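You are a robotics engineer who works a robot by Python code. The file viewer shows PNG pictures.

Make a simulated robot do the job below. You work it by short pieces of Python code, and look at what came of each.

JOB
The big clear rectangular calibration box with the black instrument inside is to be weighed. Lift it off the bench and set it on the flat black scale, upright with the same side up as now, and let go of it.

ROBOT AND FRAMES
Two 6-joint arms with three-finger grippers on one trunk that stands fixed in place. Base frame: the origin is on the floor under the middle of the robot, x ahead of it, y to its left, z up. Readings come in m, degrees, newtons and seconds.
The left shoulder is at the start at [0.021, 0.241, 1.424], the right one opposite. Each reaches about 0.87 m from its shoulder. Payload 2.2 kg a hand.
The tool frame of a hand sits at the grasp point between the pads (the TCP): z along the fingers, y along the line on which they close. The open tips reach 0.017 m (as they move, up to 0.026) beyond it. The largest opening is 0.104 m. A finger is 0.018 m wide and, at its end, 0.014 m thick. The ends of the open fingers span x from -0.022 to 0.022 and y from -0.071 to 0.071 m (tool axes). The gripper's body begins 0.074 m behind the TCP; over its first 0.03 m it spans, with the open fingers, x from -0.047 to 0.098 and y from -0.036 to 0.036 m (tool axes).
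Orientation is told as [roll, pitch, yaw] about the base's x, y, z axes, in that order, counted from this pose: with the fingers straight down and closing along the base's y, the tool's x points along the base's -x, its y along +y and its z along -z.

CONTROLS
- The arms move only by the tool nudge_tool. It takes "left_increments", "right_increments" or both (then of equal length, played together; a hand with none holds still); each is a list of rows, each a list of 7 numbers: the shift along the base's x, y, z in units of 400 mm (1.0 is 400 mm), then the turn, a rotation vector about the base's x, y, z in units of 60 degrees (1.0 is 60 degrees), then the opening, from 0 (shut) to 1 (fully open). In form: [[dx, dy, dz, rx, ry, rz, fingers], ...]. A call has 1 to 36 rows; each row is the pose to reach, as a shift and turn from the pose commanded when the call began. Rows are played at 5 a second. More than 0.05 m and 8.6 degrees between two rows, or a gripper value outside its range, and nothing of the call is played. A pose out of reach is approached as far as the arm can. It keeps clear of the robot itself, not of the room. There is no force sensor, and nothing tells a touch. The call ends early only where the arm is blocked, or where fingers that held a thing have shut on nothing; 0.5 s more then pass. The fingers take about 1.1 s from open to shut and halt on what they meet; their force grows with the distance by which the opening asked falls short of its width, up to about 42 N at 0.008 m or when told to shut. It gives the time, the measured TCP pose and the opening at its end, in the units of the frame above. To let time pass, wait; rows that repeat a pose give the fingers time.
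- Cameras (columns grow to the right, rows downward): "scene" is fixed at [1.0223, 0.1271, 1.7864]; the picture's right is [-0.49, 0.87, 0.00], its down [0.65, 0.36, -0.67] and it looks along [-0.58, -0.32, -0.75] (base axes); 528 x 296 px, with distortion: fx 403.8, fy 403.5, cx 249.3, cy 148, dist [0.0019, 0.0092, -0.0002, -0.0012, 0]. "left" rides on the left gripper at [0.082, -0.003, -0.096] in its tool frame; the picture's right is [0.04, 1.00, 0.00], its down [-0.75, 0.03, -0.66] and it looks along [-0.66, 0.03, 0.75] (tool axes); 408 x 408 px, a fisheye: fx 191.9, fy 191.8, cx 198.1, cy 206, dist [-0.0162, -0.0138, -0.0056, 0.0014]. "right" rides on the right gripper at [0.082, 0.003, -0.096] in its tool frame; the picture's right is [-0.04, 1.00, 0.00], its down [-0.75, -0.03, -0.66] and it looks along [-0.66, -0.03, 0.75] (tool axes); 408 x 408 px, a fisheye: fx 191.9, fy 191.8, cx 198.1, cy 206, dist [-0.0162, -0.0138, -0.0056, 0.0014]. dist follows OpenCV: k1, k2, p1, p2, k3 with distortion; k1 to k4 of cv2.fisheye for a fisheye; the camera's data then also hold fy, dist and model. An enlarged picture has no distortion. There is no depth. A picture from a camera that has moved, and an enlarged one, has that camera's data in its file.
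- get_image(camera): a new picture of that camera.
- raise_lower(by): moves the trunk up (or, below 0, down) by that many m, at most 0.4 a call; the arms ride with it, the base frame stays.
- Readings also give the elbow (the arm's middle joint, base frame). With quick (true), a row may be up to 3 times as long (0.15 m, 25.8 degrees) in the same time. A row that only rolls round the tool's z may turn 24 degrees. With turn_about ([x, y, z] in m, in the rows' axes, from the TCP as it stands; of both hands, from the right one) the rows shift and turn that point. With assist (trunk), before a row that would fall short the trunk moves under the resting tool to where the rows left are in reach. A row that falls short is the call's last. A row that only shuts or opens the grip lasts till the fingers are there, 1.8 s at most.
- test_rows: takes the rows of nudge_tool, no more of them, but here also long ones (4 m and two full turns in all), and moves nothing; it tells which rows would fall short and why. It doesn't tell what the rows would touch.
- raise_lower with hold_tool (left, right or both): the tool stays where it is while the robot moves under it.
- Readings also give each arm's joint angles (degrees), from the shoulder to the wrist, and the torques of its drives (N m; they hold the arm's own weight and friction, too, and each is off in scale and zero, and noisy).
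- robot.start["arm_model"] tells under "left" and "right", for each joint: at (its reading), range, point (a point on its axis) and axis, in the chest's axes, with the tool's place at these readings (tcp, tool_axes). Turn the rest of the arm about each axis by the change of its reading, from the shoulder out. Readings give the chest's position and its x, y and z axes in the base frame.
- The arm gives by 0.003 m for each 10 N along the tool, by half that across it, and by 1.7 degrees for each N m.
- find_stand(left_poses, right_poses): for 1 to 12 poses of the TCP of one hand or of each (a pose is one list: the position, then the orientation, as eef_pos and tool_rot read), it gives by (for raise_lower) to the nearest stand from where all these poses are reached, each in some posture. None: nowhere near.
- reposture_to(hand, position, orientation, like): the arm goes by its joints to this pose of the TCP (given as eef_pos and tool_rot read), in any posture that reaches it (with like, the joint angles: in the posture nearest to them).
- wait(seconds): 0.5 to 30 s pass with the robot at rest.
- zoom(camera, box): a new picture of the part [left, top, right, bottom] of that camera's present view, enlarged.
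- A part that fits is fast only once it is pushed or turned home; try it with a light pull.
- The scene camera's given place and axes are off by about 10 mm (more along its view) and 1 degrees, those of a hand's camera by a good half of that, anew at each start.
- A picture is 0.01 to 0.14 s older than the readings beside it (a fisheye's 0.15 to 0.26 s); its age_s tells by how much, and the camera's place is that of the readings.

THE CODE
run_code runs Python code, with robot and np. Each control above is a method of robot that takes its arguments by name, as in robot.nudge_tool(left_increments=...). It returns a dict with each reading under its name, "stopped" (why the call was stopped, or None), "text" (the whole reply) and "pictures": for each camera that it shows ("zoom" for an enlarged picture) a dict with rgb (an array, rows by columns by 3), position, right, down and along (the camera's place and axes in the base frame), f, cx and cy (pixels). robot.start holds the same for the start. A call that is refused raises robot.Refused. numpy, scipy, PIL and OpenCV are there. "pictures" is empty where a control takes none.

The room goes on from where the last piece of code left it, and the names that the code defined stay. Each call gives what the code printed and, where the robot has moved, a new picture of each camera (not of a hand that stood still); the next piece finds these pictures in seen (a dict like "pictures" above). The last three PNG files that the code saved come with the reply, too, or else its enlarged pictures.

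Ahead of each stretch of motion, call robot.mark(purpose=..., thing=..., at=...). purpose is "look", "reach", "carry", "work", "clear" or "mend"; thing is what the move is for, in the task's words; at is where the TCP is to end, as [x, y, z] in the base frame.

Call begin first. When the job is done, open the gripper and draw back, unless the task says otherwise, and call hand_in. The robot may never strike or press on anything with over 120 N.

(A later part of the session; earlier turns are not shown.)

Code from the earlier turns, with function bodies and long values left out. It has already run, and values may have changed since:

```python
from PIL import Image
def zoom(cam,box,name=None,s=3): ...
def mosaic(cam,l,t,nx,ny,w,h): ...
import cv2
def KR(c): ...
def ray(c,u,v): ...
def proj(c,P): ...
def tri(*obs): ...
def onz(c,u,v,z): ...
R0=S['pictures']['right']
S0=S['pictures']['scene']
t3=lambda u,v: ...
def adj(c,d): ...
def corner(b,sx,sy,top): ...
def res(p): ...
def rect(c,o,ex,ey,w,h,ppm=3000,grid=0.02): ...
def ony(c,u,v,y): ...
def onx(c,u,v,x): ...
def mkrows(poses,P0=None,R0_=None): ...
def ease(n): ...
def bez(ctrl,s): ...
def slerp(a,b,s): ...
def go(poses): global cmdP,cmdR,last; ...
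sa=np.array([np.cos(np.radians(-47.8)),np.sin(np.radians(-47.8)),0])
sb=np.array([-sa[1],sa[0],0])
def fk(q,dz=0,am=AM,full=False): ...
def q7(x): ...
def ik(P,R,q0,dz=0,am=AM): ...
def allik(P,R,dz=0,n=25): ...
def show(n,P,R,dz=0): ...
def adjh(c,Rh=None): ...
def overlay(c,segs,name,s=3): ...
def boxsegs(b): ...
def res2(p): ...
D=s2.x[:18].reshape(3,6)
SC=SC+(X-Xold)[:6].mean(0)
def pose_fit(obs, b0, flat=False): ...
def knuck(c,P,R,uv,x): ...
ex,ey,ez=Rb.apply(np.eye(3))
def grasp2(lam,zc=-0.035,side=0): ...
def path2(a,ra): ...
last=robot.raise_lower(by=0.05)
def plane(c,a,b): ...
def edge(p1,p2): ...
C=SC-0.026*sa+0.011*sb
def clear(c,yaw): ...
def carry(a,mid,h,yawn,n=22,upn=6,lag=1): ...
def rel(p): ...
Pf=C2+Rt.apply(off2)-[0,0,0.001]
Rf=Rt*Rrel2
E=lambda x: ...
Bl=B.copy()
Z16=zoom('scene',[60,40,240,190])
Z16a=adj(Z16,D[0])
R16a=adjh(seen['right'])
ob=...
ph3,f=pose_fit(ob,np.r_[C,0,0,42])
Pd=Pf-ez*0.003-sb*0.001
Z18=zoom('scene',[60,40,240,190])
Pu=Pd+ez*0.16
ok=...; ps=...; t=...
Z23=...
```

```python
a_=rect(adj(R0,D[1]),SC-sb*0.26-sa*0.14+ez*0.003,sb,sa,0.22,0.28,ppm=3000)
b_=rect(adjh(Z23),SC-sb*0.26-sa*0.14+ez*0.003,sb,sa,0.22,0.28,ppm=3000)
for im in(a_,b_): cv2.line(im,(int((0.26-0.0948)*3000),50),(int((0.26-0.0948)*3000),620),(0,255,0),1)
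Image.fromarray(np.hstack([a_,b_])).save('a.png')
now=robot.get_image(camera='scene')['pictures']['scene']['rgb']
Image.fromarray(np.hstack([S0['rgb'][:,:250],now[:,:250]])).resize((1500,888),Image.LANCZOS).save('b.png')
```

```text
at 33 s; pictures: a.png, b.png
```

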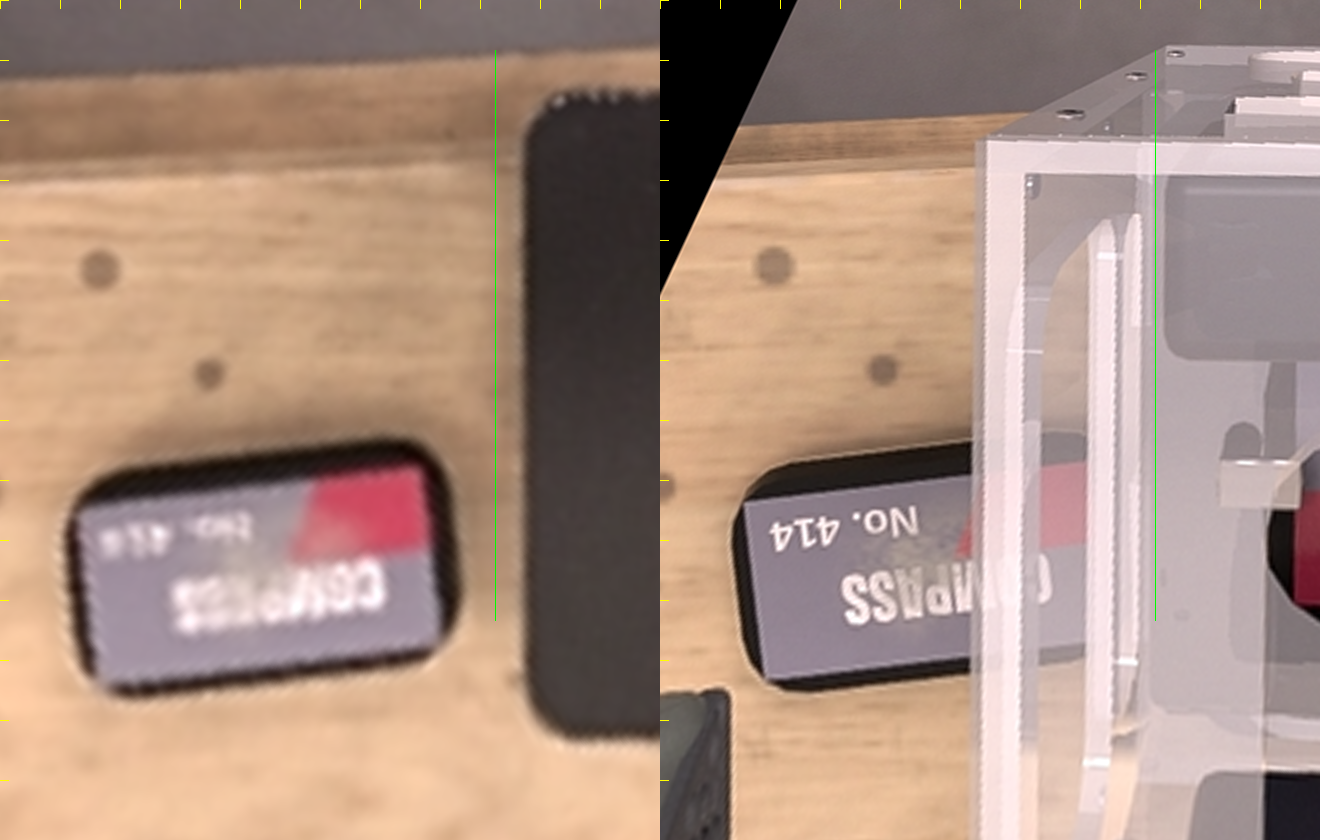

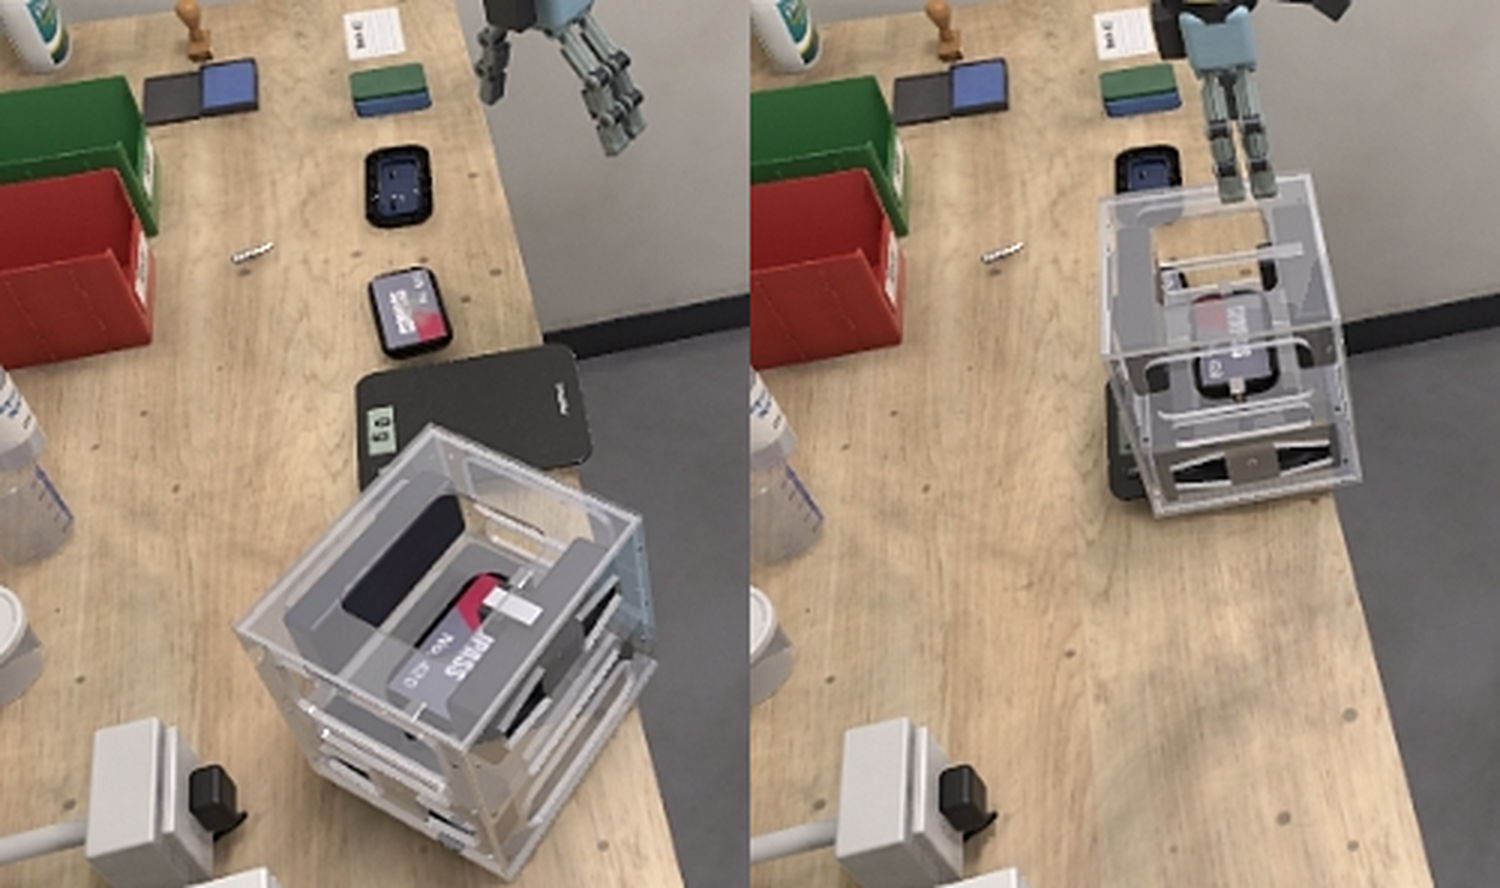

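Request:
hand_in()

```text
Handed in.
```

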